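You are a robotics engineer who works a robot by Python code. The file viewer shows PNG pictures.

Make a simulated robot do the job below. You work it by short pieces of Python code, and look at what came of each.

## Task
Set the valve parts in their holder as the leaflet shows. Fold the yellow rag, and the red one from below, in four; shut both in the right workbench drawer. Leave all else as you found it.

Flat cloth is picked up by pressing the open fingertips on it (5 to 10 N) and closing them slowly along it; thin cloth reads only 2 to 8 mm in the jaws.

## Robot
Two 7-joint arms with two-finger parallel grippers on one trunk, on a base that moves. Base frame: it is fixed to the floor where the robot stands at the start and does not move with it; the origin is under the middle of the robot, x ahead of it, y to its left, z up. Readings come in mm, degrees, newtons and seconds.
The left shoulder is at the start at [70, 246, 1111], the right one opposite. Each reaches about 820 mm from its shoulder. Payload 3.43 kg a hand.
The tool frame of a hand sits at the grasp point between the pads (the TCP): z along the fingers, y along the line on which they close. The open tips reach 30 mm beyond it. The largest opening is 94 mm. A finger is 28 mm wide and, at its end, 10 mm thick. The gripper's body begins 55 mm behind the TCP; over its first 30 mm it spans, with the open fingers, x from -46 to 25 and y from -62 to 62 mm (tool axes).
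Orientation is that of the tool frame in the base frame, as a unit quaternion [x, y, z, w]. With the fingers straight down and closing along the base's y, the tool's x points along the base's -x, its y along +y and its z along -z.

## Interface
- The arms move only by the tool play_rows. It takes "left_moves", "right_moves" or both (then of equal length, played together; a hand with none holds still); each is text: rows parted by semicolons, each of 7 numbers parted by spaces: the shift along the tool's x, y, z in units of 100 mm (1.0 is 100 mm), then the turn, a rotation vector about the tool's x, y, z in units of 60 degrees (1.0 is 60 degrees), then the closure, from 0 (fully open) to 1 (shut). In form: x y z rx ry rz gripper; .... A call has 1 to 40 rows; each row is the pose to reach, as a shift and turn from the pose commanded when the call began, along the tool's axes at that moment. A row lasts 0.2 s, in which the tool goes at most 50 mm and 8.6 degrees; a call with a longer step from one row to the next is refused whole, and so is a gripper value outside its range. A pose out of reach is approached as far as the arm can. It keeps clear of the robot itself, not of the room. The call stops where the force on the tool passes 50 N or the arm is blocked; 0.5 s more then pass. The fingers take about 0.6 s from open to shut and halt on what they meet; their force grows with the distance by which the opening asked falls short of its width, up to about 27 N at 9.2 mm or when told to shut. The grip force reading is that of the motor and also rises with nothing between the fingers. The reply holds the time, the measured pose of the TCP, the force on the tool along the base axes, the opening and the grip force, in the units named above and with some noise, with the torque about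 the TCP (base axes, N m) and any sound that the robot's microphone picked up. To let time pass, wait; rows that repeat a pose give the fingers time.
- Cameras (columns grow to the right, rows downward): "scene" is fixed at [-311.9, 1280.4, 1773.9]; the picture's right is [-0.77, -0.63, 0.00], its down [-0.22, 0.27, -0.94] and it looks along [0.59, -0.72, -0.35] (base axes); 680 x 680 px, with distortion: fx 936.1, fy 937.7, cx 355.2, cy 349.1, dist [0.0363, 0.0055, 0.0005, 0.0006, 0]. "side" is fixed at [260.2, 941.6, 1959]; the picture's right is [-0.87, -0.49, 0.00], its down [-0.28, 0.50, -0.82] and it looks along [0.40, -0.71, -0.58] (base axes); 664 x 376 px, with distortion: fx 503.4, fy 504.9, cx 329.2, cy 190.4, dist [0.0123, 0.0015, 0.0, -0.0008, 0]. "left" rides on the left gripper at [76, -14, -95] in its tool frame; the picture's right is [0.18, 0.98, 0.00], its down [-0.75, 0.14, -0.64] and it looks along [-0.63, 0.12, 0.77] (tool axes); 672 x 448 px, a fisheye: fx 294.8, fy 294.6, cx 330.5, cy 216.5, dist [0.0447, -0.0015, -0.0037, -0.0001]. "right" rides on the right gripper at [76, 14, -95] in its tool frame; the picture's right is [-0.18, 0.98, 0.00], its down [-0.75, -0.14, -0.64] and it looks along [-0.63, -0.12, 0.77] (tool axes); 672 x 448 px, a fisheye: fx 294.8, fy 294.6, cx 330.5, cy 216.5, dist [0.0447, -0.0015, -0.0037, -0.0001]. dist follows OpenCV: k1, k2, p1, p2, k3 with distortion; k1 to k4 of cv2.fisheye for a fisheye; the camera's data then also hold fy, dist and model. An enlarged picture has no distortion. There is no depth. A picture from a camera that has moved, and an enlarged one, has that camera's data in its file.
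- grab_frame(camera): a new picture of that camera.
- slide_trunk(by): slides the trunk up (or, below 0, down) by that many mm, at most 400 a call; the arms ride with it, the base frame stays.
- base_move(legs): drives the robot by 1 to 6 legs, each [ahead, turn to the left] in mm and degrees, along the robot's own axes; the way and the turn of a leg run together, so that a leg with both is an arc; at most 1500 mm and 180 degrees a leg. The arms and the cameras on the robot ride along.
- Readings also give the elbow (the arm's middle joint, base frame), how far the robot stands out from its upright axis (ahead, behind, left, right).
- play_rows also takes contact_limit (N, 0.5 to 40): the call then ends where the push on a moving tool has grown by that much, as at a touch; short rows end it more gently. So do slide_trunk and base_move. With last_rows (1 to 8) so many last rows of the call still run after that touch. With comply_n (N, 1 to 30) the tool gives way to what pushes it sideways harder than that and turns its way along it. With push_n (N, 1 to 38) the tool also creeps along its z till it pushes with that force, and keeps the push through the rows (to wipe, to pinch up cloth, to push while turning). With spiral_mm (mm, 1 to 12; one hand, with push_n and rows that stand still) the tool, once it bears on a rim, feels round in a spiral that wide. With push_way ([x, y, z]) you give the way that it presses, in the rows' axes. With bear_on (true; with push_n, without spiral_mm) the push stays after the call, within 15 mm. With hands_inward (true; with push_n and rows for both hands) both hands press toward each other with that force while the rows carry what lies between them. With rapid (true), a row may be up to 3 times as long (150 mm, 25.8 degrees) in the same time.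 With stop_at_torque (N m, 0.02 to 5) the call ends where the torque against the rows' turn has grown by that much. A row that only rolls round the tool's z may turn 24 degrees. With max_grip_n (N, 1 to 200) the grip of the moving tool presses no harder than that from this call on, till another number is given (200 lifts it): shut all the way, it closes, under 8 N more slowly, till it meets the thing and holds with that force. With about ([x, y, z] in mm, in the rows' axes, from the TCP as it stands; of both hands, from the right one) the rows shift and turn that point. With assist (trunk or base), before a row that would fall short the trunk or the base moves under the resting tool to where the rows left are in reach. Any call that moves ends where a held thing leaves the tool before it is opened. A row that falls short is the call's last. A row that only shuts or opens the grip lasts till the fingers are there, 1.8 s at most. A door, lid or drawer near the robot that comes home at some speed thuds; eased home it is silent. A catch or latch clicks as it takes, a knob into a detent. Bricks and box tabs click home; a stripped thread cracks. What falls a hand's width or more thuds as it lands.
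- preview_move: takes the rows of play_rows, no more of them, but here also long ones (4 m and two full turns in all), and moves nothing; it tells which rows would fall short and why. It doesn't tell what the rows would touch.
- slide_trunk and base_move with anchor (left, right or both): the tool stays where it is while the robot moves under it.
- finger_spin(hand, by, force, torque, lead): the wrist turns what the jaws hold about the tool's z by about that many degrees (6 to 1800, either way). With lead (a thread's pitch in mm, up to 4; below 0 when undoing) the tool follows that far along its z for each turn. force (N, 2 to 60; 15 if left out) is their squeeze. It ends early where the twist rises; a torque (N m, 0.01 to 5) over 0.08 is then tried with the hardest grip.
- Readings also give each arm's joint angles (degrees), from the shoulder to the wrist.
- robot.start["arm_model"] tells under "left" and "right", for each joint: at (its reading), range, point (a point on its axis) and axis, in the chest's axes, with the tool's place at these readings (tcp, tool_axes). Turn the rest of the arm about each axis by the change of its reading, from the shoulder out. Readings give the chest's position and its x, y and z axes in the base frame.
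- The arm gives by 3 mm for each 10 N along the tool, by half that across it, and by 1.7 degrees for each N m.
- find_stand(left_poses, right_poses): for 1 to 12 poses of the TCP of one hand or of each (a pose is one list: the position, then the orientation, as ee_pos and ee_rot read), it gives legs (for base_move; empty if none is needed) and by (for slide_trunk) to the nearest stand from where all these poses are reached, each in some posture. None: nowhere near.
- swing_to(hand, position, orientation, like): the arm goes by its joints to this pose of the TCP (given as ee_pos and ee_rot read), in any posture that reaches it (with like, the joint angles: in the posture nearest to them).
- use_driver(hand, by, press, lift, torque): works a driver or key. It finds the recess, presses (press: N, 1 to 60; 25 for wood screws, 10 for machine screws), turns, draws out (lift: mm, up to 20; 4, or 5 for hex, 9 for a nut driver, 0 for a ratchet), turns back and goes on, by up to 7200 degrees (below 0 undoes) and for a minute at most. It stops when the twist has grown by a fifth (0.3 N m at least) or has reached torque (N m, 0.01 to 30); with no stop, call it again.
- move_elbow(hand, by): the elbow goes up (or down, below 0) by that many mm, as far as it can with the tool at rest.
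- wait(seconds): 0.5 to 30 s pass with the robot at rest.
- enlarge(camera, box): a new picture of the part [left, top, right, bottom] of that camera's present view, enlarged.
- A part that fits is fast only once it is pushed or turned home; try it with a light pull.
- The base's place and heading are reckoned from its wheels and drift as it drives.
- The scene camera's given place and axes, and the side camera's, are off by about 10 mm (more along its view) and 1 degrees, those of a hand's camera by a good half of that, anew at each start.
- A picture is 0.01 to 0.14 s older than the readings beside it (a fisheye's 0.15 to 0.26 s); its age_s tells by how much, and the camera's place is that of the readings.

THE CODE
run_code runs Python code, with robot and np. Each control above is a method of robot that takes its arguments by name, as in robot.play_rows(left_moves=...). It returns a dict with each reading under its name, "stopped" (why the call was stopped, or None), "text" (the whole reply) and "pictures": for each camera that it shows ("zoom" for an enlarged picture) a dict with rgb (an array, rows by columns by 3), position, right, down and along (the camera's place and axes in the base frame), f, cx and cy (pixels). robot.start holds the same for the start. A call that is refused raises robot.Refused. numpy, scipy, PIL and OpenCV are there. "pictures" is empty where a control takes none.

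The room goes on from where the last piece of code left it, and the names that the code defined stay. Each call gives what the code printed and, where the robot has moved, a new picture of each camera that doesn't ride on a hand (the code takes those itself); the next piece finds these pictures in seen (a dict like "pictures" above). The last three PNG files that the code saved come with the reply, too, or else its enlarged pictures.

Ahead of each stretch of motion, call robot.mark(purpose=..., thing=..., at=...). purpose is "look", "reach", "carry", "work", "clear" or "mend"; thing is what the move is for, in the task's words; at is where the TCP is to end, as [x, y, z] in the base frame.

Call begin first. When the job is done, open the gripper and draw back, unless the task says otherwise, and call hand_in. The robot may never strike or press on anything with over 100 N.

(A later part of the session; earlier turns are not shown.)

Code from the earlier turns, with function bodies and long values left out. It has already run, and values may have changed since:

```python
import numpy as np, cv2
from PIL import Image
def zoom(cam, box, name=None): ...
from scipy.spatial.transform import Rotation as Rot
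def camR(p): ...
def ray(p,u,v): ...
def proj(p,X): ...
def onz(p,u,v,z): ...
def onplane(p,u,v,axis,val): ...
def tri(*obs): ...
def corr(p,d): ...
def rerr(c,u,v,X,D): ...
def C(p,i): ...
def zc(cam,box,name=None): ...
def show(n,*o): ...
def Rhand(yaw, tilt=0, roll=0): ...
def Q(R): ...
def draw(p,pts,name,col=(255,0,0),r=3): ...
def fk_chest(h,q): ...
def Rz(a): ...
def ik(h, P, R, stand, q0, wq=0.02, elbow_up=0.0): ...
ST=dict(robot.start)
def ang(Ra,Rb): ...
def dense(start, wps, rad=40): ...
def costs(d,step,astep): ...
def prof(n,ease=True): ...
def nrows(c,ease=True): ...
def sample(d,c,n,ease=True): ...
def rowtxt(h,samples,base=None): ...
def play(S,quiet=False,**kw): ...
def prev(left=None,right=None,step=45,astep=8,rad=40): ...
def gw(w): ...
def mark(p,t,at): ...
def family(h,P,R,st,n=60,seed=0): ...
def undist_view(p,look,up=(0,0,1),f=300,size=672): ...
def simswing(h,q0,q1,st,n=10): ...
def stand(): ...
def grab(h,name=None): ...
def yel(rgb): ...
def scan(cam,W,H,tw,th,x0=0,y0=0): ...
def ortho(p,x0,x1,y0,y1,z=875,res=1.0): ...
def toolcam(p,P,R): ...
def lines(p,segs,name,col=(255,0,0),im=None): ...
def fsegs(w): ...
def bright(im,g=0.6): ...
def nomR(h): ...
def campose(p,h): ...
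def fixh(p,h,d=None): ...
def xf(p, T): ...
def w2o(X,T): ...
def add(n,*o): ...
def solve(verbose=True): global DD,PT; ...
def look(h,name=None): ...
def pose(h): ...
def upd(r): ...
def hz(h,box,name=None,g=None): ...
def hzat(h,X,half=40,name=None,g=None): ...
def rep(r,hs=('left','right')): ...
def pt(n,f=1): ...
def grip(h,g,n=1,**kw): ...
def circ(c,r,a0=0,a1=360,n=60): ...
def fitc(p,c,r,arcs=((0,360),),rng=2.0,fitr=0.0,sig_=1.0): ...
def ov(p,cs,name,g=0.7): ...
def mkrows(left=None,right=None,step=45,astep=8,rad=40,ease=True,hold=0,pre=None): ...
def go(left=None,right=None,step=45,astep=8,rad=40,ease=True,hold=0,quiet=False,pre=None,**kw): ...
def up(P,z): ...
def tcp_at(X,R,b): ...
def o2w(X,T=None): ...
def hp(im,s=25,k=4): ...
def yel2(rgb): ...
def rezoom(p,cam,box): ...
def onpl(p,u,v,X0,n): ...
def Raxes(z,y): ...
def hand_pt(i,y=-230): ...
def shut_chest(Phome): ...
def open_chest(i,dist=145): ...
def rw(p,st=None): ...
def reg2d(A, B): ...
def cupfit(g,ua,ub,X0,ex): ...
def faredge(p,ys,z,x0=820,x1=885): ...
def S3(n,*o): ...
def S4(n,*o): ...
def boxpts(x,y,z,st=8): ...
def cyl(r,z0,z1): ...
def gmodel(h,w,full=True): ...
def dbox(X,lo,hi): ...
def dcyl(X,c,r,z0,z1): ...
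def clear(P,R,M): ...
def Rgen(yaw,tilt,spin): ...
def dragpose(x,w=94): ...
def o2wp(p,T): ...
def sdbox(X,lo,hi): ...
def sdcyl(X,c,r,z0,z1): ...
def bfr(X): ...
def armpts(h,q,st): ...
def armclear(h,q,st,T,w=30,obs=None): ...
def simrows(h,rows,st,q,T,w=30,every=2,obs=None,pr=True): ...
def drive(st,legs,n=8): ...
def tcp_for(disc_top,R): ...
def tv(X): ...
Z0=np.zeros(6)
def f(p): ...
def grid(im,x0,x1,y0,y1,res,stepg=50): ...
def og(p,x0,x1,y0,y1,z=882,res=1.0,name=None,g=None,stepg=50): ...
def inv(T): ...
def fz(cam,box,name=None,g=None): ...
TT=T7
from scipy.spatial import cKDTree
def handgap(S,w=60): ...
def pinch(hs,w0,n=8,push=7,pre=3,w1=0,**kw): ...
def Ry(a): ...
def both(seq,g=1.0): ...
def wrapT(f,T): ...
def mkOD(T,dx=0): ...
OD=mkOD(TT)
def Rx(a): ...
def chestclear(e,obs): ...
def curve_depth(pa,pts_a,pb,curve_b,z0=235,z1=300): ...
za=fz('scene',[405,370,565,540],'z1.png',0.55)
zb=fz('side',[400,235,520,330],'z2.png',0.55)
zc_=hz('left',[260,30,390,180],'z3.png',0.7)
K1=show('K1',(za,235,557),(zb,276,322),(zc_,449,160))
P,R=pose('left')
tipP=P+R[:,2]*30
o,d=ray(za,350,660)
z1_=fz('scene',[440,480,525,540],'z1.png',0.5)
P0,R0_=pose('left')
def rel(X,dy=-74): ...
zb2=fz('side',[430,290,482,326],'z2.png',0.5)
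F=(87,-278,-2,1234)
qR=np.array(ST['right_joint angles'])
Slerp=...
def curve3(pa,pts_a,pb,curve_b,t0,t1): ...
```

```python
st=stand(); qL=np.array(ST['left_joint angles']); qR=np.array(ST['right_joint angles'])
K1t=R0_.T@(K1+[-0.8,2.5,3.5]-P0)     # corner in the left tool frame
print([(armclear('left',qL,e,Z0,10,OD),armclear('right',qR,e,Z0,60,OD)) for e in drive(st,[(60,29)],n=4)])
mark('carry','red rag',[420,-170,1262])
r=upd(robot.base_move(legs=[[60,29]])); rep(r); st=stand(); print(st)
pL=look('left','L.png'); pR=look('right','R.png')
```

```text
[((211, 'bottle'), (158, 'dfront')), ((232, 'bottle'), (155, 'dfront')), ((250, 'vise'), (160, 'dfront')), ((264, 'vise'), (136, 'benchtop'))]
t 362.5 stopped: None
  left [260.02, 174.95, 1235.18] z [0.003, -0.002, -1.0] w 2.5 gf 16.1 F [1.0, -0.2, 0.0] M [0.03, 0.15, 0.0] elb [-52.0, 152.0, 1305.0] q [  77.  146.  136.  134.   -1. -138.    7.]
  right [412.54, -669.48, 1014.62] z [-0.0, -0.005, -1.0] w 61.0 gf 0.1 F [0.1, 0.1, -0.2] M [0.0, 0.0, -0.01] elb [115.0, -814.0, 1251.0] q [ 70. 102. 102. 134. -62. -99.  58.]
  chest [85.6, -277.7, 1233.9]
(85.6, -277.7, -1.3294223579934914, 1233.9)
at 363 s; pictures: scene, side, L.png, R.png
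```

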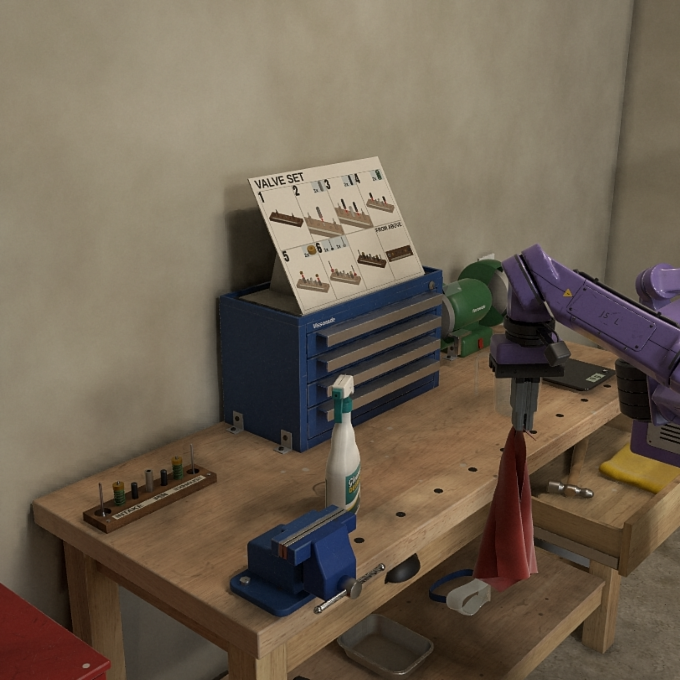

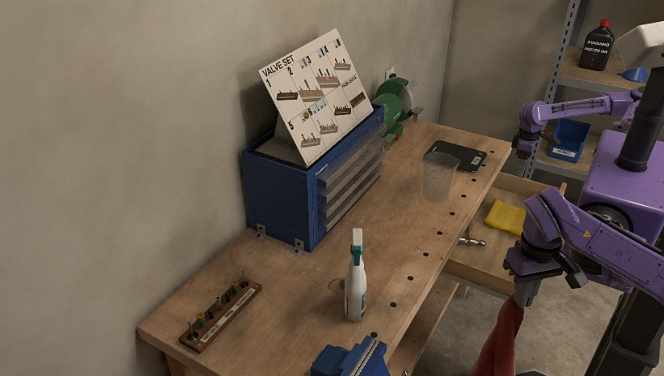

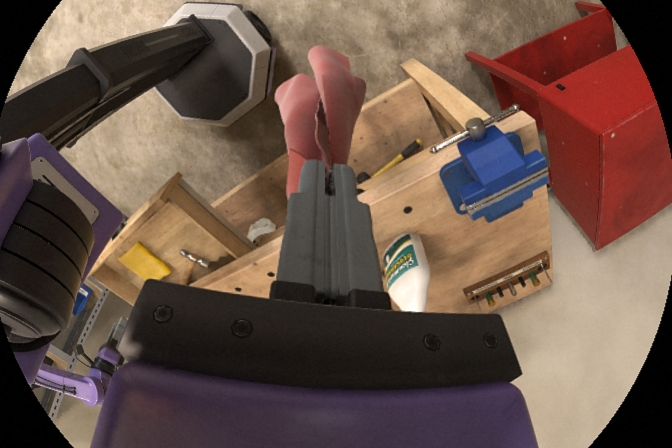

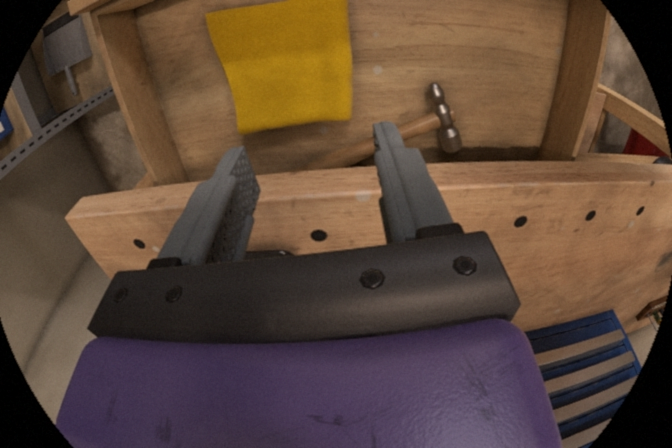

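```python
A=[onz(pR,319,235,878.5),onz(pR,139,243,878.5),onz(pR,520,221,878.5),onz(pL,408,209,878.5)]
print(np.round(A),np.round([w2o(PT[k],TT) for k in ('dog5','dog6','dog3','dog0')]))
T8=reg2d(A,[PT[k] for k in ('dog5','dog6','dog3','dog0')])
PL,RL=pose('left'); PR,RR=pose('right')
PH=np.array([410,-150,1262.]); RH=Rhand(-75-84)
K=PH+RH@K1t; print('K',K)
Rg=Raxes([-np.sin(np.radians(10)),np.cos(np.radians(10)),0],[-1,0,0])
Ppre=K+[0,0,13]-Rg[:,1]*11-Rg[:,2]*95
wl=[([380,40,1250],Rhand(-105),1.0,25),(PH,RH,1.0,25)]
wr=[([440,-500,1030],Rot.from_matrix([RR,Rg]).mean().as_matrix(),gw(40),40),(Ppre,Rg,gw(30),30)]
S=mkrows(left=wl,right=wr,rad=100,astep=7)
qL,m=simrows('left',S['left'],st,np.array(ST['left_joint angles']),Z0,w=10,every=3,obs=OD)
qR,m2=simrows('right',S['right'],st,np.array(ST['right_joint angles']),Z0,w=40,every=2,obs=OD)
print(m,m2,handgap(S,40)); print(robot.preview_move(left_moves=rowtxt('left',S['left']),right_moves=rowtxt('right',S['right']))['text'])
```

```text
[[ 565. -691.  878.]
 [ 561. -931.  878.]
 [ 569. -453.  878.]
 [ 580.  151.  878.]] [[ 571. -690.  878.]
 [ 568. -807.  880.]
 [ 574. -449.  879.]
 [ 582.  151.  879.]]
T [12.37, 14.69, -0.81] res [  0.1  31.4  -1.8 -91.4   0.3  28.5   1.4  31.5]
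K [ 447.1 -162.7  999.7]
0 [265.0, 169.0, 1236.0] e 0.0 elb [-48.0, 156.0, 1305.0] q [77, 145, 136, 135, -1, -138, 6] (266, 'vise')
3 [300.0, 130.0, 1240.0] e 0.0 elb [-7.0, 192.0, 1308.0] q [74, 134, 143, 136, 2, -138, 3] (263, 'vise')
6 [336.0, 88.0, 1245.0] e 0.0 elb [80.0, 242.0, 1283.0] q [75, 113, 147, 136, 10, -151, 14] (256, 'bottle')
9 [365.0, 40.0, 1249.0] e 4.3 elb [174.0, 257.0, 1258.0] q [78, 93, 147, 135, 20, -164, 25] (238, 'bottle')
12 [387.0, -17.0, 1253.0] e 0.0 elb [238.0, 242.0, 1291.0] q [127, 78, 96, 132, 10, -151, 6] (239, 'bottle')
15 [399.0, -81.0, 1258.0] e 0.0 elb [298.0, 211.0, 1316.0] q [120, 64, 103, 129, 3, -142, -8] (254, 'bottle')
18 [409.0, -141.0, 1261.0] e 0.0 elb [353.0, 165.0, 1326.0] q [114, 50, 108, 124, -1, -140, -18] (251, 'bottle')
19 [410.0, -150.0, 1262.0] e 0.0 elb [360.0, 158.0, 1327.0] q [113, 48, 108, 123, -2, -140, -20] (245, 'bottle')
0 [414.0, -662.0, 1015.0] e 0.0 elb [111.0, -813.0, 1252.0] q [71, 103, 102, 135, -62, -96, 55] (134, 'benchtop')
2 [419.0, -629.0, 1018.0] e 0.0 elb [102.0, -812.0, 1252.0] q [73, 105, 99, 138, -63, -85, 43] (130, 'benchtop')
4 [425.0, -592.0, 1022.0] e 0.0 elb [97.0, -811.0, 1249.0] q [75, 106, 96, 140, -63, -73, 29] (127, 'benchtop')
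6 [431.0, -555.0, 1025.0] e 0.0 elb [100.0, -812.0, 1245.0] q [77, 105, 91, 140, -60, -61, 13] (127, 'benchtop')
8 [437.0, -516.0, 1026.0] e 0.0 elb [114.0, -814.0, 1238.0] q [78, 102, 87, 140, -56, -51, -4] (120, 'jug')
10 [444.0, -471.0, 1026.0] e 0.0 elb [146.0, -816.0, 1229.0] q [78, 95, 82, 137, -48, -41, -23] (104, 'jug')
12 [451.0, -420.0, 1024.0] e 0.0 elb [195.0, -812.0, 1215.0] q [74, 85, 81, 134, -35, -33, -47] (101, 'jug')
14 [459.0, -366.0, 1021.0] e 0.0 elb [245.0, -796.0, 1183.0] q [64, 73, 88, 127, -20, -32, -70] (99, 'jug')
16 [466.0, -313.0, 1017.0] e 0.0 elb [286.0, -764.0, 1138.0] q [55, 60, 95, 118, -12, -37, -85] (64, 'jug')
18 [473.0, -265.0, 1013.0] e 0.0 elb [317.0, -722.0, 1099.0] q [51, 47, 99, 108, -8, -46, -93] (33, 'jug')
19 [474.0, -254.0, 1013.0] e 0.0 elb [323.0, -711.0, 1091.0] q [50, 44, 99, 105, -7, -48, -94] (32, 'jug')
236 32 [714, 703, 686, 670, 647, 622, 594, 563, 531, 500, 465, 427, 386, 347, 309, 276, 248, 227, 216, 213]
left hand would fall short: row 10, 11, 12, 13, 14 (row 10: joint 3, 6 at its end (1 is at the shoulder); short by 18.0 mm and 6.0 degrees; another posture of the arm reaches the last pose; with assist the robot looks for a place from which the rows are in reach)
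at 367 s; pictures: scene, side
```

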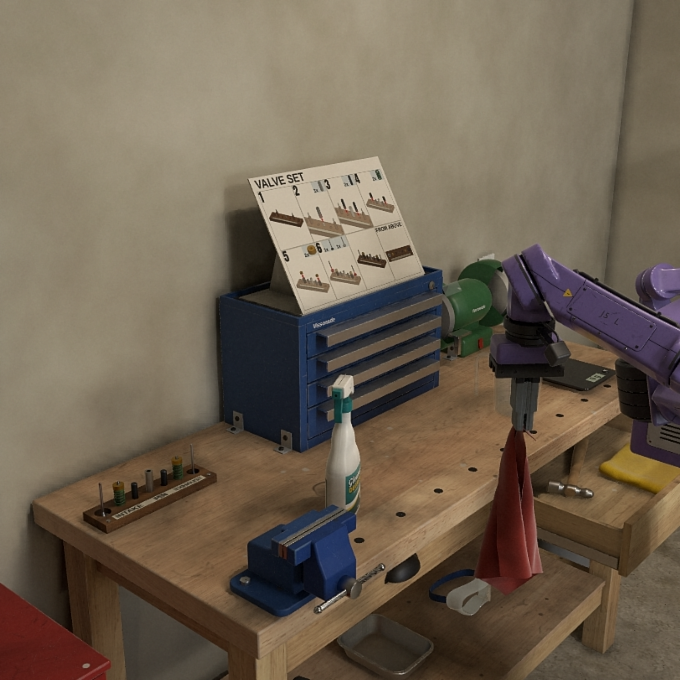

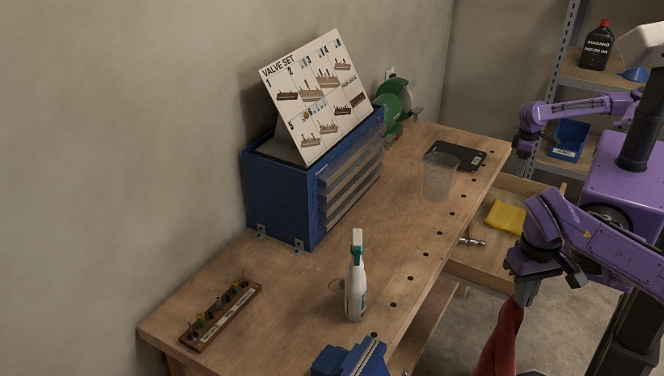

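```python
T8=reg2d(A,[PT[k] for k in ('dog5','dog7','dog3','dog0')]); TT=T8
oldO={k:OD[k] for k in ('apron','shelf')}; OD=mkOD(TT); OD.update(oldO)
for k in ('benchtop','dfront','dpull','dleft','dright','dfloor'):
    OD[k]=(lambda f:(lambda X:f(X+np.array([4.,1.,0]))))(OD[k])
for via,zH in (([420,80,1200],1245),([430,80,1170],1245),([440,60,1200],1230),([420,80,1150],1230)):
    PH=np.array([415,-150,zH],float)
    wl=[(via,Rhand(-100),1.0,25),(PH,RH,1.0,25)]
    S=mkrows(left=wl,rad=120,astep=7)
    qL,m=simrows('left',S['left'],st,np.array(ST['left_joint angles']),Z0,w=10,obs=OD,pr=False)
    print(via,zH,m,np.round(qL),robot.preview_move(left_moves=rowtxt('left',S['left']))['text'])
```

```text
T [11.05, -15.78, -0.75] res [-0.3  0.6  0.4  1.1 -0.3 -2.3  0.2  0.7]
[420, 80, 1200] 1245 180 [  94.   43.  125.  125.   10. -164.    6.] every row is in reach
[430, 80, 1170] 1245 161 [  96.   43.  123.  125.    6. -159.    1.] every row is in reach
[440, 60, 1200] 1230 171 [  90.   43.  126.  127.    8. -164.    7.] every row is in reach
[420, 80, 1150] 1230 158 [  96.   45.  120.  127.   -1. -152.   -6.] every row is in reach
at 368 s; pictures: scene, side
```

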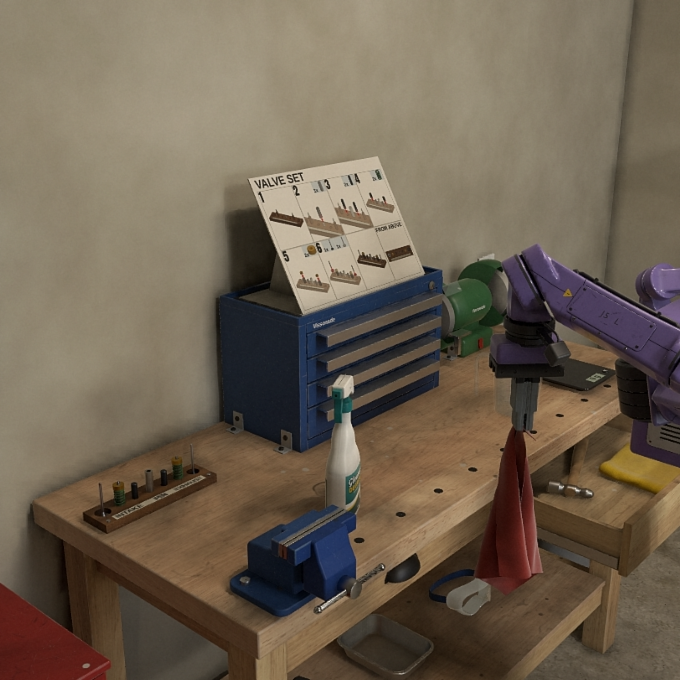

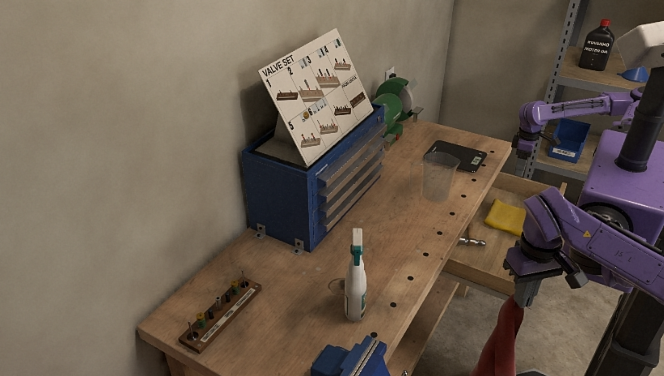

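```python
PH=np.array([398,-150,1235.]); K=PH+RH@K1t; print(K)
Ppre=K+[0,0,13]-Rg[:,1]*11-Rg[:,2]*90
wl=[([425,80,1170],Rhand(-100),1.0,25),(PH,RH,1.0,25)]
wr=[([435,-500,1015],Rot.from_matrix([RR,Rg]).mean().as_matrix(),gw(40),40),(Ppre,Rg,gw(30),30)]
S=mkrows(left=wl,right=wr,rad=110,astep=7)
qL,m=simrows('left',S['left'],st,np.array(ST['left_joint angles']),Z0,w=10,obs=OD,pr=False)
qR,m2=simrows('right',S['right'],st,np.array(ST['right_joint angles']),Z0,w=40,obs=OD,pr=False)
t=robot.preview_move(left_moves=rowtxt('left',S['left']),right_moves=rowtxt('right',S['right']))['text']
print(m,m2,min(handgap(S,40)),t)
if t.startswith('every') and min(m,m2)>20:
    mark('reach','red rag',K)
    r=play(S)
    pL=look('left','L.png'); pR=look('right','R.png')
```

```text
[ 435.1 -162.7  972.7]
163 29 211 every row is in reach
t 372.9 stopped: None
  left [397.9, -149.51, 1235.15] z [-0.002, -0.001, -1.0] w 2.5 gf 16.4 F [-3.8, 2.3, -3.3] M [-0.35, -0.57, -0.04] elb [370.0, 160.0, 1295.0] q [ 103.   48.  115.  128.   -4. -143.  -14.]
  right [461.04, -249.46, 986.09] z [-0.169, 0.986, 0.0] w 31.1 gf 0.1 F [-5.2, 1.4, -0.5] M [0.09, 0.12, -0.52] elb [324.0, -707.0, 1088.0] q [  50.   44.   94.  104.   -4.  -46. -101.]
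  | left joints allow a turn about the tool's z of: [180.0, -240.0]
  | right joints allow a turn about the tool's z of: [310.0, -110.0]
  chest [85.9, -277.9, 1233.4]
at 374 s; pictures: scene, side, L.png, R.png
```

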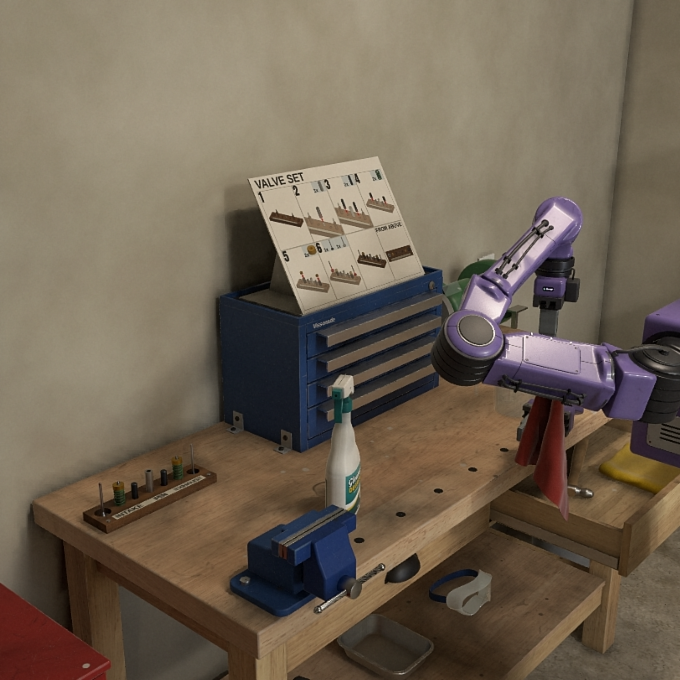

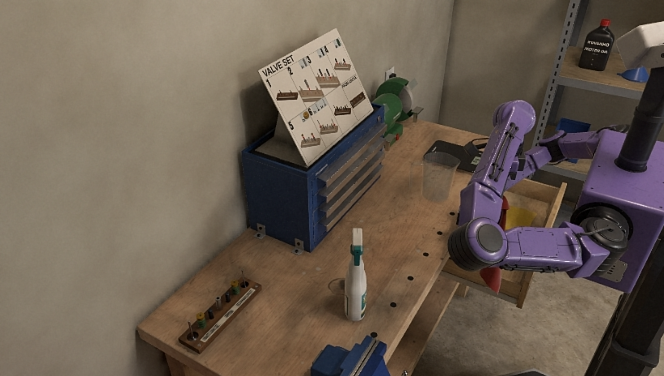

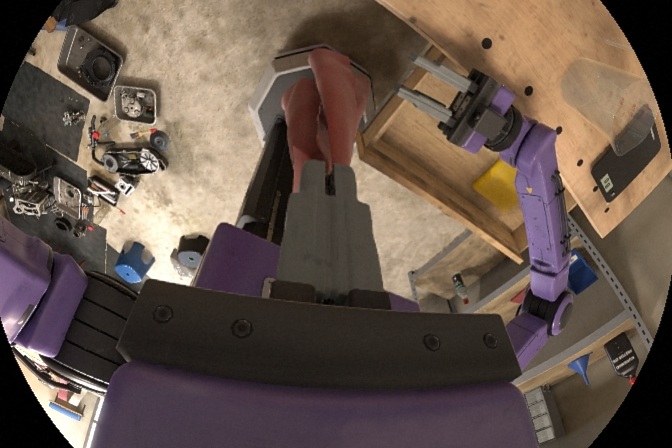

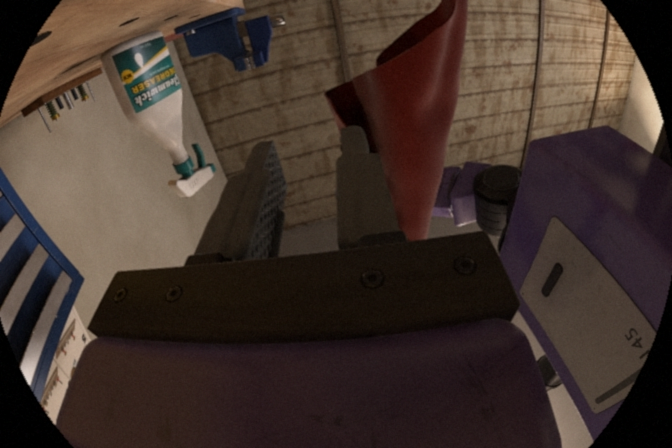

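```python
zr=hz('right',[295,50,415,170],'z1.png',0.5)
zl=hz('left',[290,35,430,135],'z2.png',0.65)
zs=fz('scene',[495,390,595,525],'z3.png',0.55)
print(proj(zr,K),proj(zl,K),proj(zs,K))
```

```text
[202.2 278.9] [292.1 222.8] [230.4 329.9]
at 376 s; pictures: z1.png, z2.png, z3.png
```

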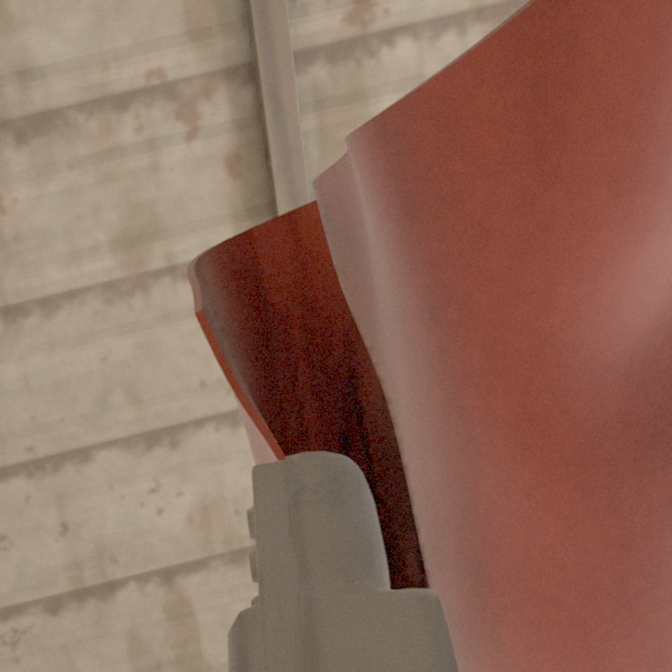

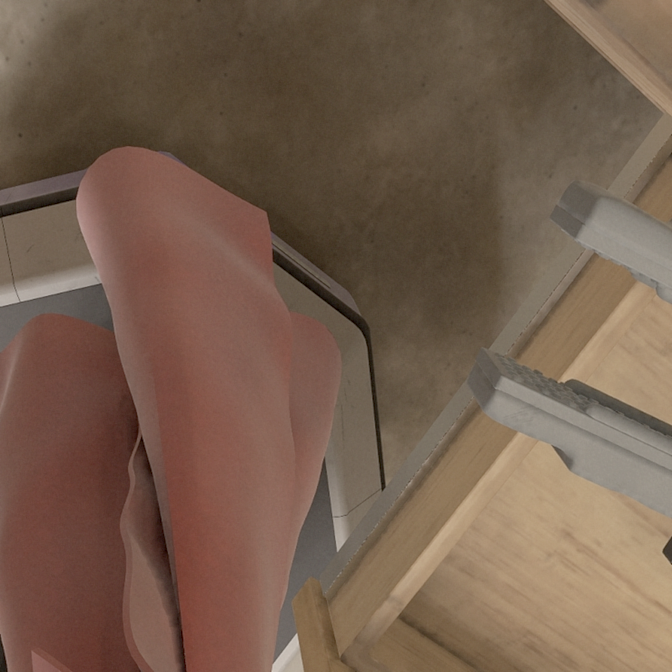

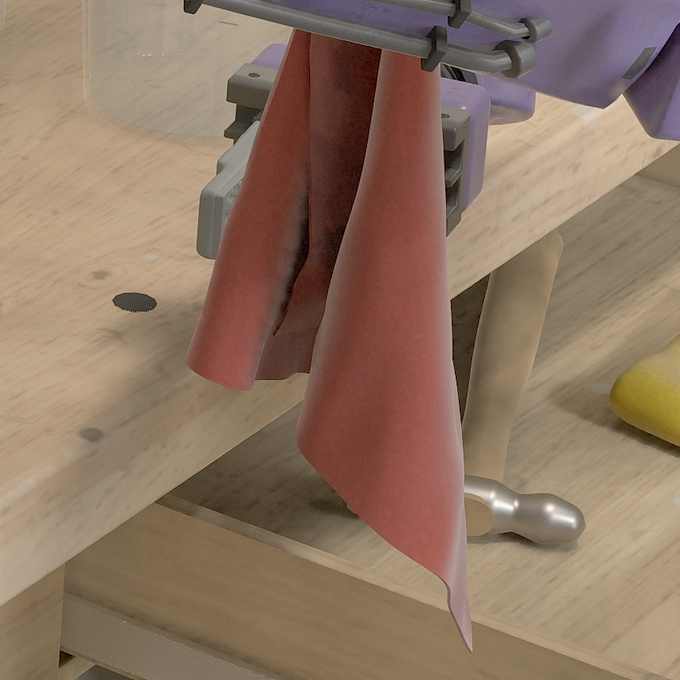

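```python
PR,RR=pose('right')
def rel(X): return RR.T@(np.array(X)-PR)
zr2=hz('right',[295,50,415,170]); zl2=hz('left',[290,35,430,135])
print('still?',np.abs(zr2['rgb'].astype(float)-zr['rgb']).mean(),np.abs(zl2['rgb'].astype(float)-zl['rgb']).mean())
K=show('K',(zr,198,312),(zl,266,212)); print('tool',rel(K))
print('edge'); curve3(zr,[(215,350),(240,395),(262,428),(283,460)],zl,[(266,212),(271,235),(274,270),(280,292),(290,315),(292,350),(290,400),(296,460)],120,260)
print('rim'); curve3(zl,[(240,198),(200,176),(165,155),(130,147),(100,155)],zr,[(198,312),(193,285),(189,265),(200,255),(240,233),(315,200)],300,420)
print('lobe'); curve3(zl,[(295,314),(320,320),(338,345),(341,375)],zr,[(314,183),(346,152),(348,136),(400,100),(460,58)],300,440)
print('left fingers of the right hand seen from the left:',rel(tri((zl,483,349),(zr,253,465))[0]))
for yy in (4,8,12,16,20): print(yy,[np.round(proj(zr,PR+RR@np.array([x_,rel(K)[1]+yy,rel(K)[2]]))).tolist() for x_ in (rel(K)[0],rel(K)[0]-28)])
```

```text
still? 9.034154590655707 8.314732880999623
K [ 434.8 -154.8  979.2] [0.7 0.7]
tool [ 6.9 10.  97.9]
edge
(215, 350) [ 434.1 -154.8  984.5] rel [ 2. 11. 98.] 0.2
(240, 395) [ 432.  -157.2  990.5] rel [-4. 13. 96.] 0.7
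(262, 428) [ 429.8 -158.8  995.2] rel [-9. 16. 95.] 0.8
(283, 460) [ 427.7 -160.   999.9] rel [-14.  18.  94.] 0.3
rim
(240, 198) [ 432.6 -148.4  973.7] rel [ 12.  11. 104.] 0.2
(200, 176) [ 431.5 -137.2  976.7] rel [  9.  10. 116.] 1.2
(165, 155) [ 430.9 -127.5  979.6] rel [  6.   9. 125.] 1.0
(130, 147) [ 428.1 -119.5  981.5] rel [  5.  11. 134.] 0.6
(100, 155) [ 422.8 -114.3  981.5] rel [  5.  15. 140.] 1.0
lobe
(295, 314) [ 416.1 -178.8  956. ] rel [30. 32. 77.] 1.3
(320, 320) [ 418.4 -185.9  954.6] rel [32. 31. 70.] 0.4
(338, 345) [ 415.4 -194.9  950.8] rel [35. 36. 62.] 2.1
(341, 375) [ 409.  -201.1  948.1] rel [38. 43. 57.] 28.8
left fingers of the right hand seen from the left: [13.7 17.1 29.6]
4 [[232.0, 306.0], [262.0, 500.0]]
8 [[262.0, 301.0], [289.0, 496.0]]
12 [[291.0, 296.0], [316.0, 492.0]]
16 [[321.0, 291.0], [344.0, 487.0]]
20 [[351.0, 285.0], [371.0, 483.0]]
at 376 s; pictures: 865_zoom.png, 866_zoom.png
```

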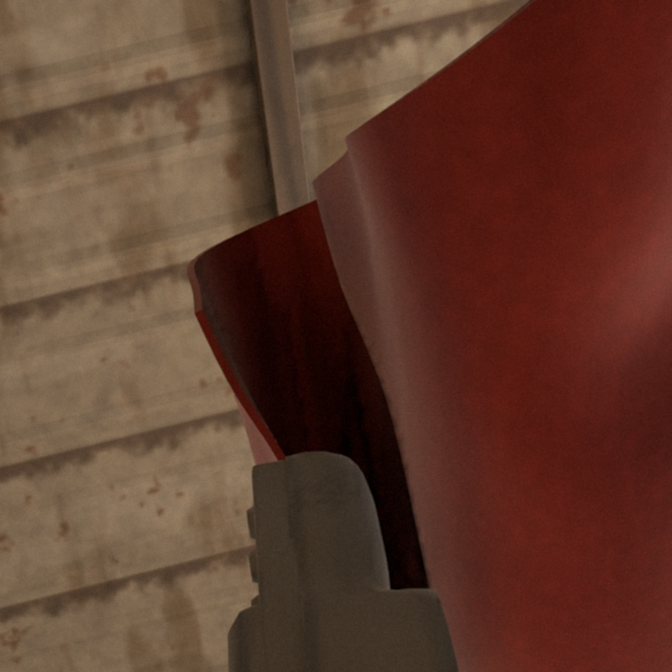

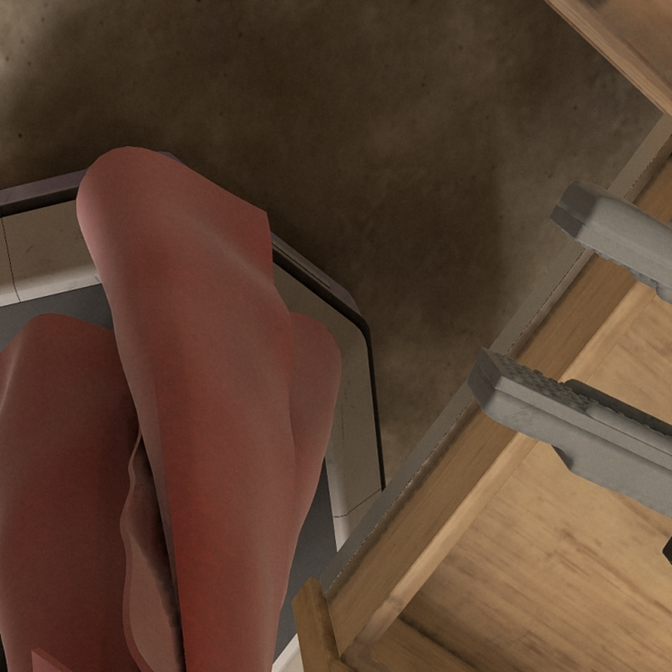

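```python
Rg2=Rz(7)@RR@Rot.from_euler('z',-14,degrees=True).as_matrix()
print('up axis in old tool axes',RR.T@(-Rg2[:,0]),'z',RR.T@Rg2[:,2])
E=PR+RR@np.array([-4,13.3,96.])           # point of the edge at the finger's mid height
axis_pt=E+Rg2[:,1]*(3.7-15.5)
Pend=axis_pt-Rg2[:,2]*3
P1=axis_pt-Rg2[:,2]*78; P2=axis_pt-Rg2[:,2]*36
print(np.round(rel(P1)),np.round(rel(P2)),np.round(rel(Pend)))
mark('reach','red rag',Pend)
r=go(right=[(P1,Rg2,gw(31),12),(P2,Rg2,gw(31),12)],rad=8)
zr=hz('right',[270,70,400,200],'z1.png',0.5)
zl=hz('left',[290,35,430,135],'z2.png',0.65)
```

```text
up axis in old tool axes [-1.   0.2 -0. ] z [0.  0.1 1. ]
[-7. -8. 20.] [-7. -2. 62.] [-7.  2. 94.]
t 378.3 stopped: None
  right [452.78, -188.63, 992.23] z [-0.292, 0.956, -0.001] w 31.1 gf 0.1 F [-6.3, 2.2, -0.5] M [0.09, 0.12, -0.58] elb [356.0, -657.0, 1075.0] q [  52.   32.   94.   97.   -8.  -49. -108.]
  | right joints allow a turn about the tool's z of: [320.0, -100.0]
  chest [85.8, -277.6, 1233.4]
at 379 s; pictures: scene, side, z1.png, z2.png
```

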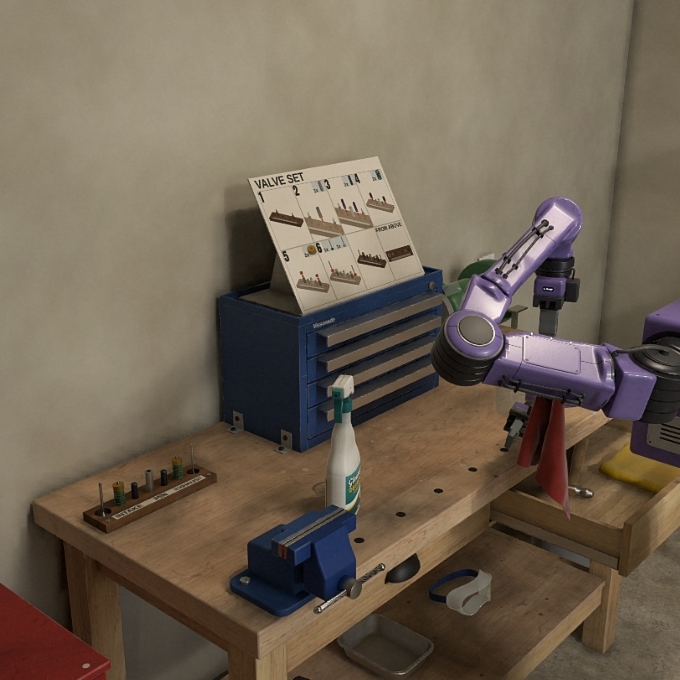

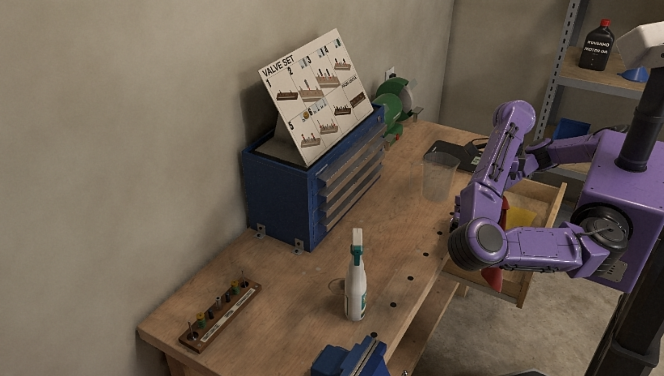

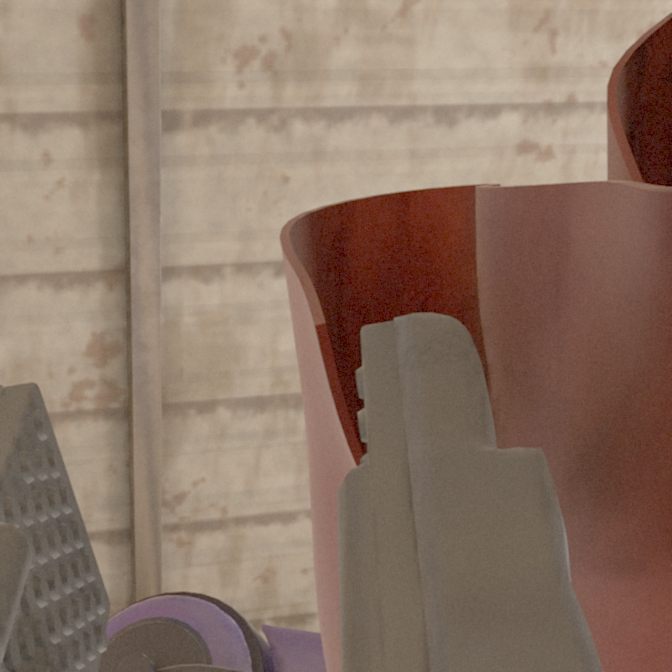

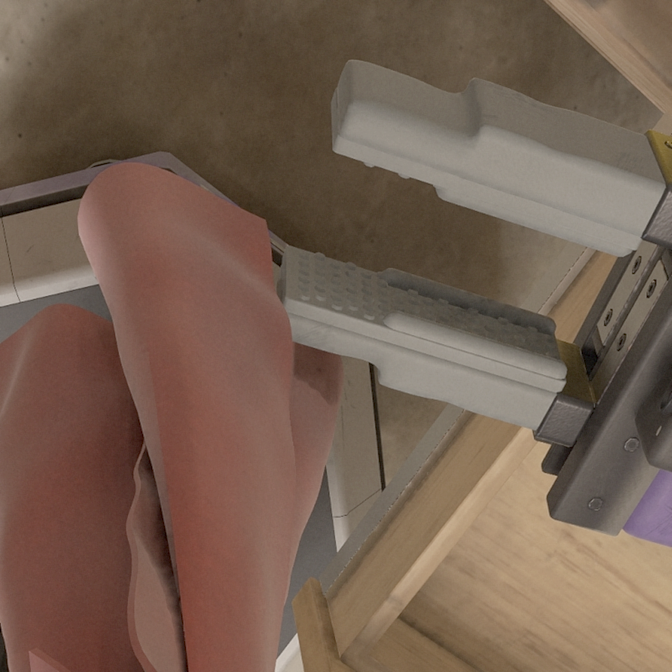

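```python
PR,RR=pose('right')
K=show('K',(zr,320,324),(zl,265,219)); print('tool',rel(K))
edgeL=[(265,219),(270,240),(273,270),(278,292),(286,312),(293,335),(293,370),(291,410),(296,460)]
curve3(zr,[(326,355),(335,392),(346,430),(356,460)],zl,edgeL,100,220)
# edge points seen from the left, placed on the plane tool z = K's
for u in edgeL:
    o,d=ray(zl,*u); o=RR.T@(o-PR); d=RR.T@d
    print(u,[np.round(o+d*(x_-o[0])/d[0],1).tolist() for x_ in (-14,)])
print(proj(zl,[PR+RR@np.array(p) for p in ([14,17,30],[-14,17,30],[-14,27,30])]))
```

```text
K [ 433.1 -155.4  978.4] [0.4 0.4]
tool [11.2 12.1 37.6]
(326, 355) [ 432.7 -155.5  981.6] rel [ 8. 12. 38.] 0.1
(335, 392) [ 431.7 -156.5  985.3] rel [ 4. 12. 37.] 0.4
(346, 430) [ 430.6 -157.7  989.1] rel [ 0. 13. 36.] 0.3
(356, 460) [ 429.5 -158.7  992.2] rel [-3. 13. 35.] 0.3
(265, 219) [[-14.0, 2.6, 40.3]]
(270, 240) [[-14.0, 6.5, 37.8]]
(273, 270) [[-14.0, 12.7, 35.0]]
(278, 292) [[-14.0, 17.2, 32.3]]
(286, 312) [[-14.0, 21.1, 28.9]]
(293, 335) [[-14.0, 25.9, 25.5]]
(293, 370) [[-14.0, 34.2, 22.6]]
(291, 410) [[-14.0, 44.4, 19.6]]
(296, 460) [[-14.0, 57.4, 13.8]]
[[288.  240.9]
 [287.3 294.1]
 [274.2 334. ]]
at 379 s; pictures: none, as the robot has not moved
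```

```python
Pa=PR+RR@np.array([3,1.5,3.]); Pb=PR+RR@np.array([2,0.5,34.])
r=go(right=[(Pa,RR,gw(31),5),(Pb,RR,gw(31),8)],rad=2)
zr=hz('right',[270,70,400,200],'z1.png',0.5)
zl=hz('left',[290,35,430,135],'z2.png',0.65)
```

```text
t 380.3 stopped: None
  right [442.33, -155.9, 990.2] z [-0.292, 0.956, -0.001] w 31.1 gf 0.1 F [-6.5, 1.8, -0.1] M [0.07, 0.13, -0.64] elb [360.0, -634.0, 1065.0] q [  51.   27.   94.   95.  -12.  -45. -108.]
  | right joints allow a turn about the tool's z of: [330.0, -100.0]
  chest [85.8, -277.6, 1234.3]
at 380 s; pictures: scene, side, z1.png, z2.png
```

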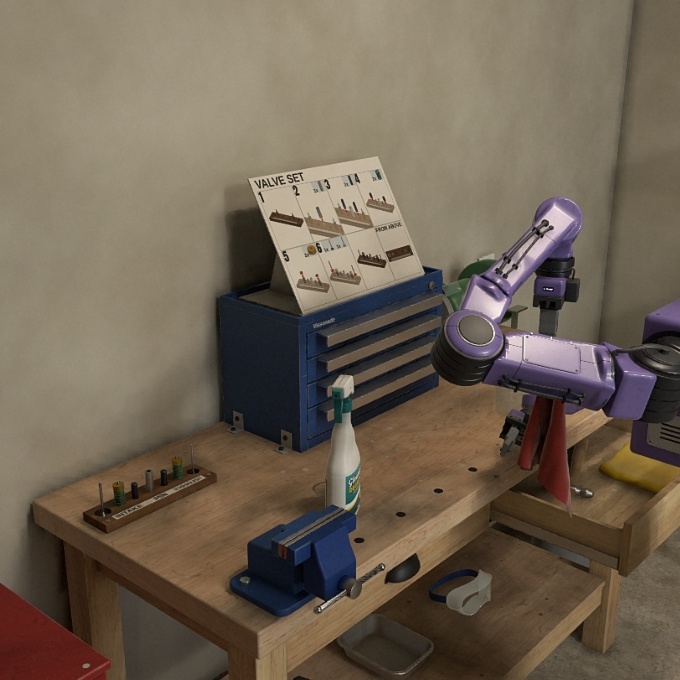

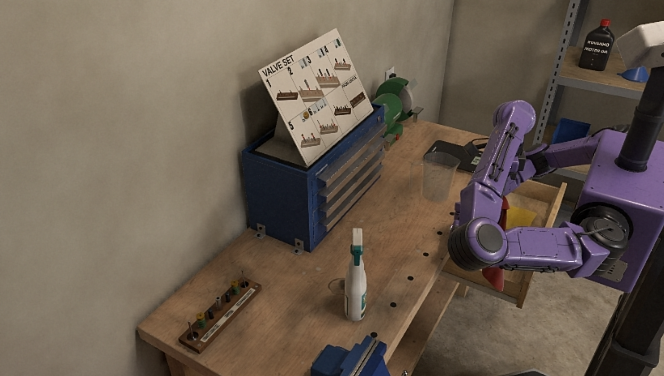

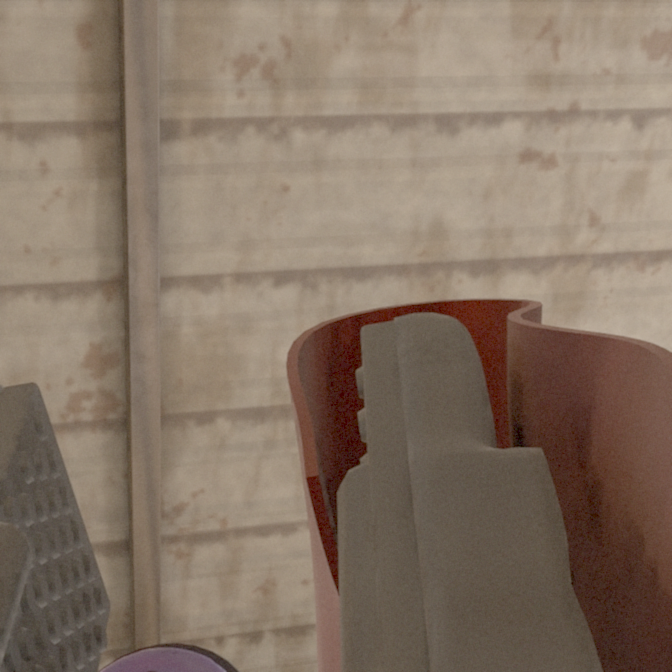

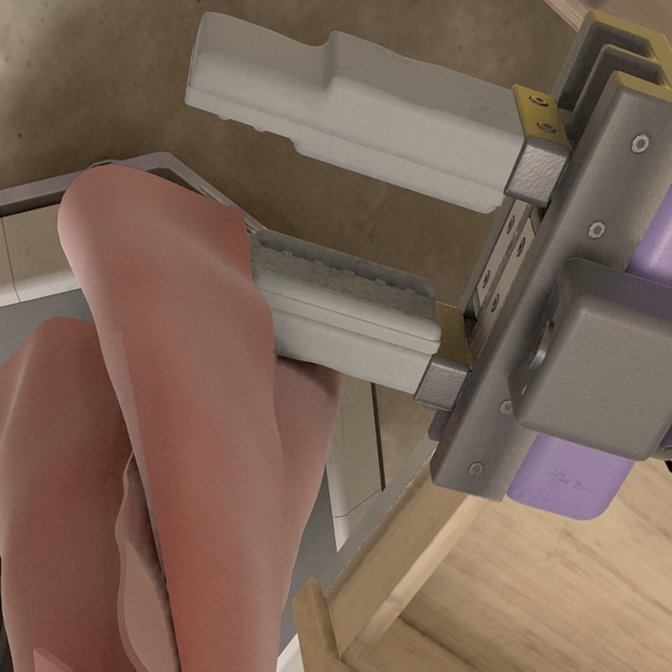

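```python
PR,RR=pose('right')
mark('work','red rag',PR)
rows=[(PR+RR@np.array([0,5,1.]),RR,gw(18)),(PR+RR@np.array([0,10,2.]),RR,1.0),(PR+RR@np.array([0,10,2.]),RR,1.0),(PR+RR@np.array([0,10,2.]),RR,1.0),(PR+RR@np.array([0,10,2.]),RR,1.0)]
r=play({'right':rows},max_grip_n=22)
zr=hz('right',[240,70,400,230],'z1.png',0.5)
zl=hz('left',[290,35,430,135],'z2.png',0.65)
```

```text
t 381.8 stopped: None
  right [432.98, -156.78, 987.61] z [-0.291, 0.957, -0.001] w 5.5 gf 25.7 F [-6.4, 1.4, -0.4] M [0.07, 0.15, -0.63] elb [357.0, -638.0, 1063.0] q [  50.   27.   94.   97.  -13.  -44. -109.]
  | right joints allow a turn about the tool's z of: [330.0, -100.0]
  chest [85.8, -277.7, 1234.3]
at 383 s; pictures: scene, side, z1.png, z2.png
```

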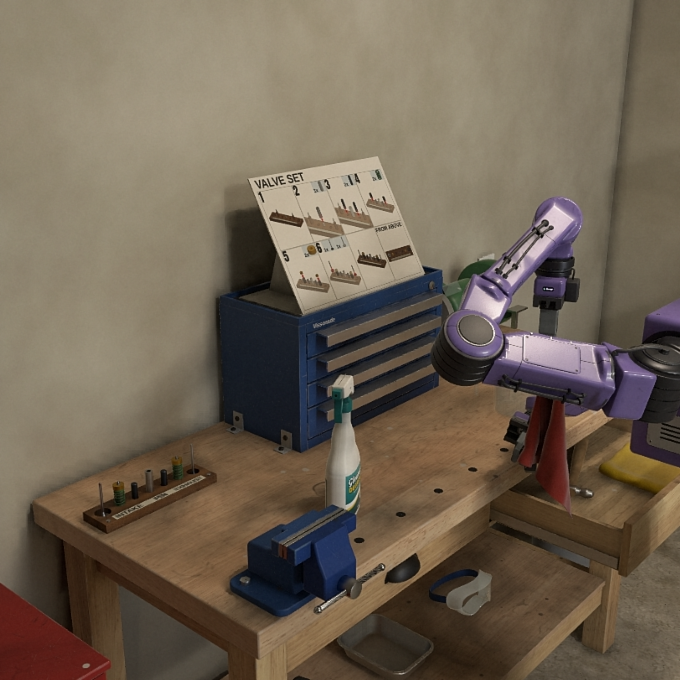

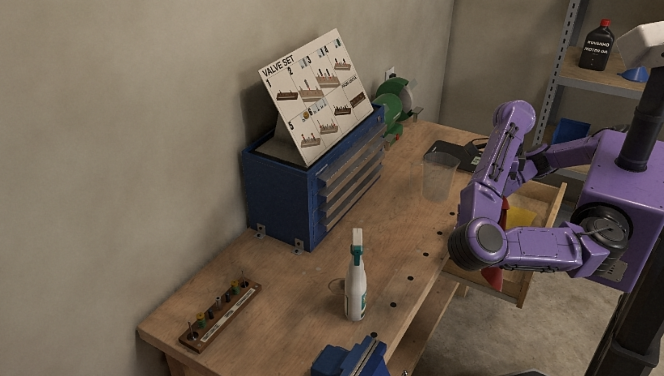

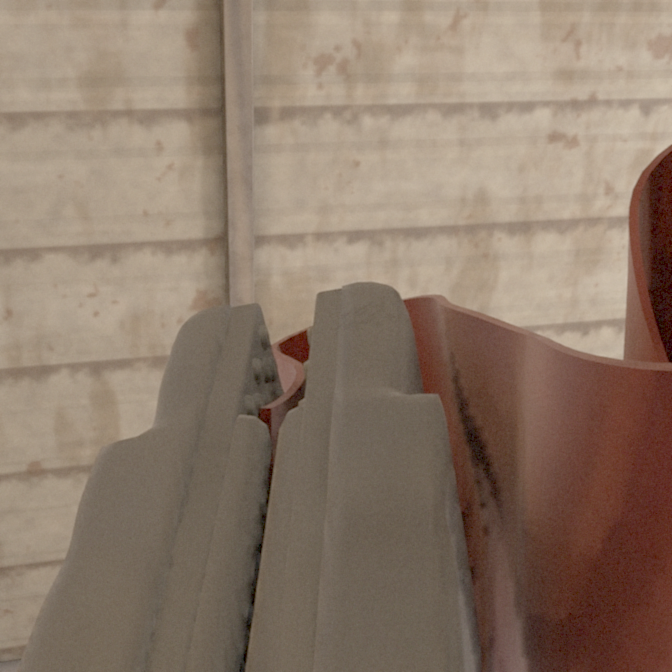

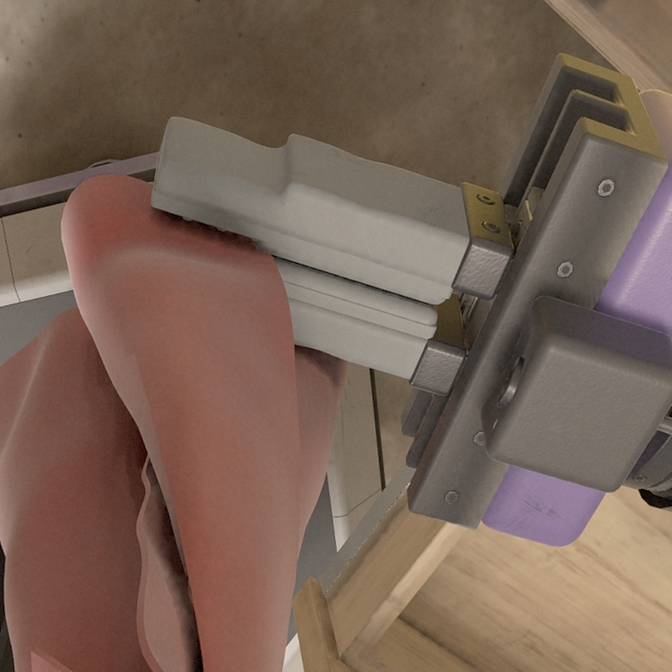

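```python
PL,RL=pose('left'); PR,RR=pose('right'); st=stand()
L0_=PL+RL[:,2]*30; G0=PR+RR[:,2]*20
RLf=Rhand(-90.8); RRf=Rhand(89.2)
Lf_=np.array([440,-112,1135.])
slL=Slerp([0,1],Rot.from_matrix([RL,RLf])); slR=Slerp([0,1],Rot.from_matrix([RR,RRf]))
d0=G0-L0_; r0=np.hypot(d0[1],d0[2]); th0=np.arctan2(-d0[1],-d0[2]); print(d0,r0,np.degrees(th0))
N=26; rl=[];rr=[]
for i in range(1,N+1):
    u=i/N; s=u*u*(3-2*u)*0.6+0.4*u
    L=L0_*(1-s)+Lf_*s; th=th0+(np.radians(92.6)-th0)*s; rr_=r0*(1-s)+220*s-14*np.sin(np.pi*s)
    Gp=L+np.array([d0[0]*(1-s)-3*s,-rr_*np.sin(th),-rr_*np.cos(th)])
    Ra=slL(s).as_matrix(); Rb=slR(s).as_matrix()
    rl.append((L-Ra[:,2]*30,Ra,1.0)); rr.append((Gp-Rb[:,2]*20,Rb,1.0))
S={'left':rl,'right':rr}
qL,m=simrows('left',rl,st,np.array(ST['left_joint angles']),Z0,w=10,obs=OD,every=6)
qR,m2=simrows('right',rr,st,np.array(ST['right_joint angles']),Z0,w=10,obs=OD,every=3)
t=robot.preview_move(left_moves=rowtxt('left',rl),right_moves=rowtxt('right',rr))['text']
print(m,m2,handgap(S,10),t)
```

```text
[  29.4   11.6 -217.6] 217.87133732913554 -3.0624741504566
0 [399.0, -149.0, 1234.0] e 0.0 elb [370.0, 160.0, 1295.0] q [103, 48, 115, 129, -4, -142, -13] (217, 'bottle')
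6 [407.0, -141.0, 1220.0] e 0.0 elb [362.0, 170.0, 1291.0] q [103, 51, 112, 130, -9, -139, -5] (221, 'bottle')
12 [419.0, -131.0, 1200.0] e 0.0 elb [351.0, 181.0, 1286.0] q [103, 54, 108, 131, -15, -134, 8] (219, 'bottle')
18 [431.0, -120.0, 1180.0] e 0.0 elb [341.0, 191.0, 1281.0] q [103, 57, 104, 131, -21, -130, 20] (215, 'bottle')
24 [439.0, -113.0, 1166.0] e 0.0 elb [335.0, 197.0, 1278.0] q [103, 59, 101, 131, -25, -127, 30] (210, 'bottle')
25 [440.0, -112.0, 1165.0] e 0.0 elb [334.0, 197.0, 1278.0] q [103, 59, 101, 131, -25, -127, 30] (208, 'bottle')
0 [433.0, -163.0, 987.0] e 0.0 elb [357.0, -645.0, 1069.0] q [51, 29, 93, 99, -14, -42, -108] (25, 'benchtop')
3 [433.0, -189.0, 989.0] e 0.0 elb [363.0, -673.0, 1102.0] q [59, 35, 87, 106, -18, -36, -101] (39, 'benchtop')
6 [433.0, -223.0, 997.0] e 0.0 elb [370.0, -701.0, 1162.0] q [74, 42, 77, 115, -25, -29, -89] (64, 'benchtop')
9 [434.0, -258.0, 1013.0] e 0.0 elb [373.0, -712.0, 1246.0] q [97, 44, 61, 123, -32, -24, -72] (103, 'benchtop')
12 [434.0, -289.0, 1039.0] e 0.0 elb [359.0, -699.0, 1339.0] q [121, 40, 48, 129, -34, -25, -54] (146, 'benchtop')
15 [435.0, -313.0, 1070.0] e 0.0 elb [329.0, -672.0, 1411.0] q [139, 33, 42, 131, -30, -33, -39] (170, 'jug')
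18 [435.0, -327.0, 1104.0] e 0.0 elb [298.0, -641.0, 1456.0] q [150, 27, 43, 129, -23, -46, -28] (203, 'benchtop')
21 [436.0, -333.0, 1136.0] e 0.0 elb [276.0, -610.0, 1483.0] q [157, 21, 45, 125, -15, -58, -19] (227, 'jug')
24 [437.0, -332.0, 1160.0] e 0.0 elb [262.0, -584.0, 1496.0] q [161, 15, 47, 121, -9, -68, -14] (235, 'jug')
25 [437.0, -332.0, 1165.0] e 0.0 elb [260.0, -578.0, 1499.0] q [161, 14, 47, 120, -7, -71, -13] (237, 'jug')
208 25 [178, 177, 175, 174, 172, 170, 167, 164, 162, 160, 158, 157, 156, 156, 149, 144, 139, 135, 132, 130, 128, 117, 108, 101, 94, 90] every row is in reach
at 388 s; pictures: scene, side
```

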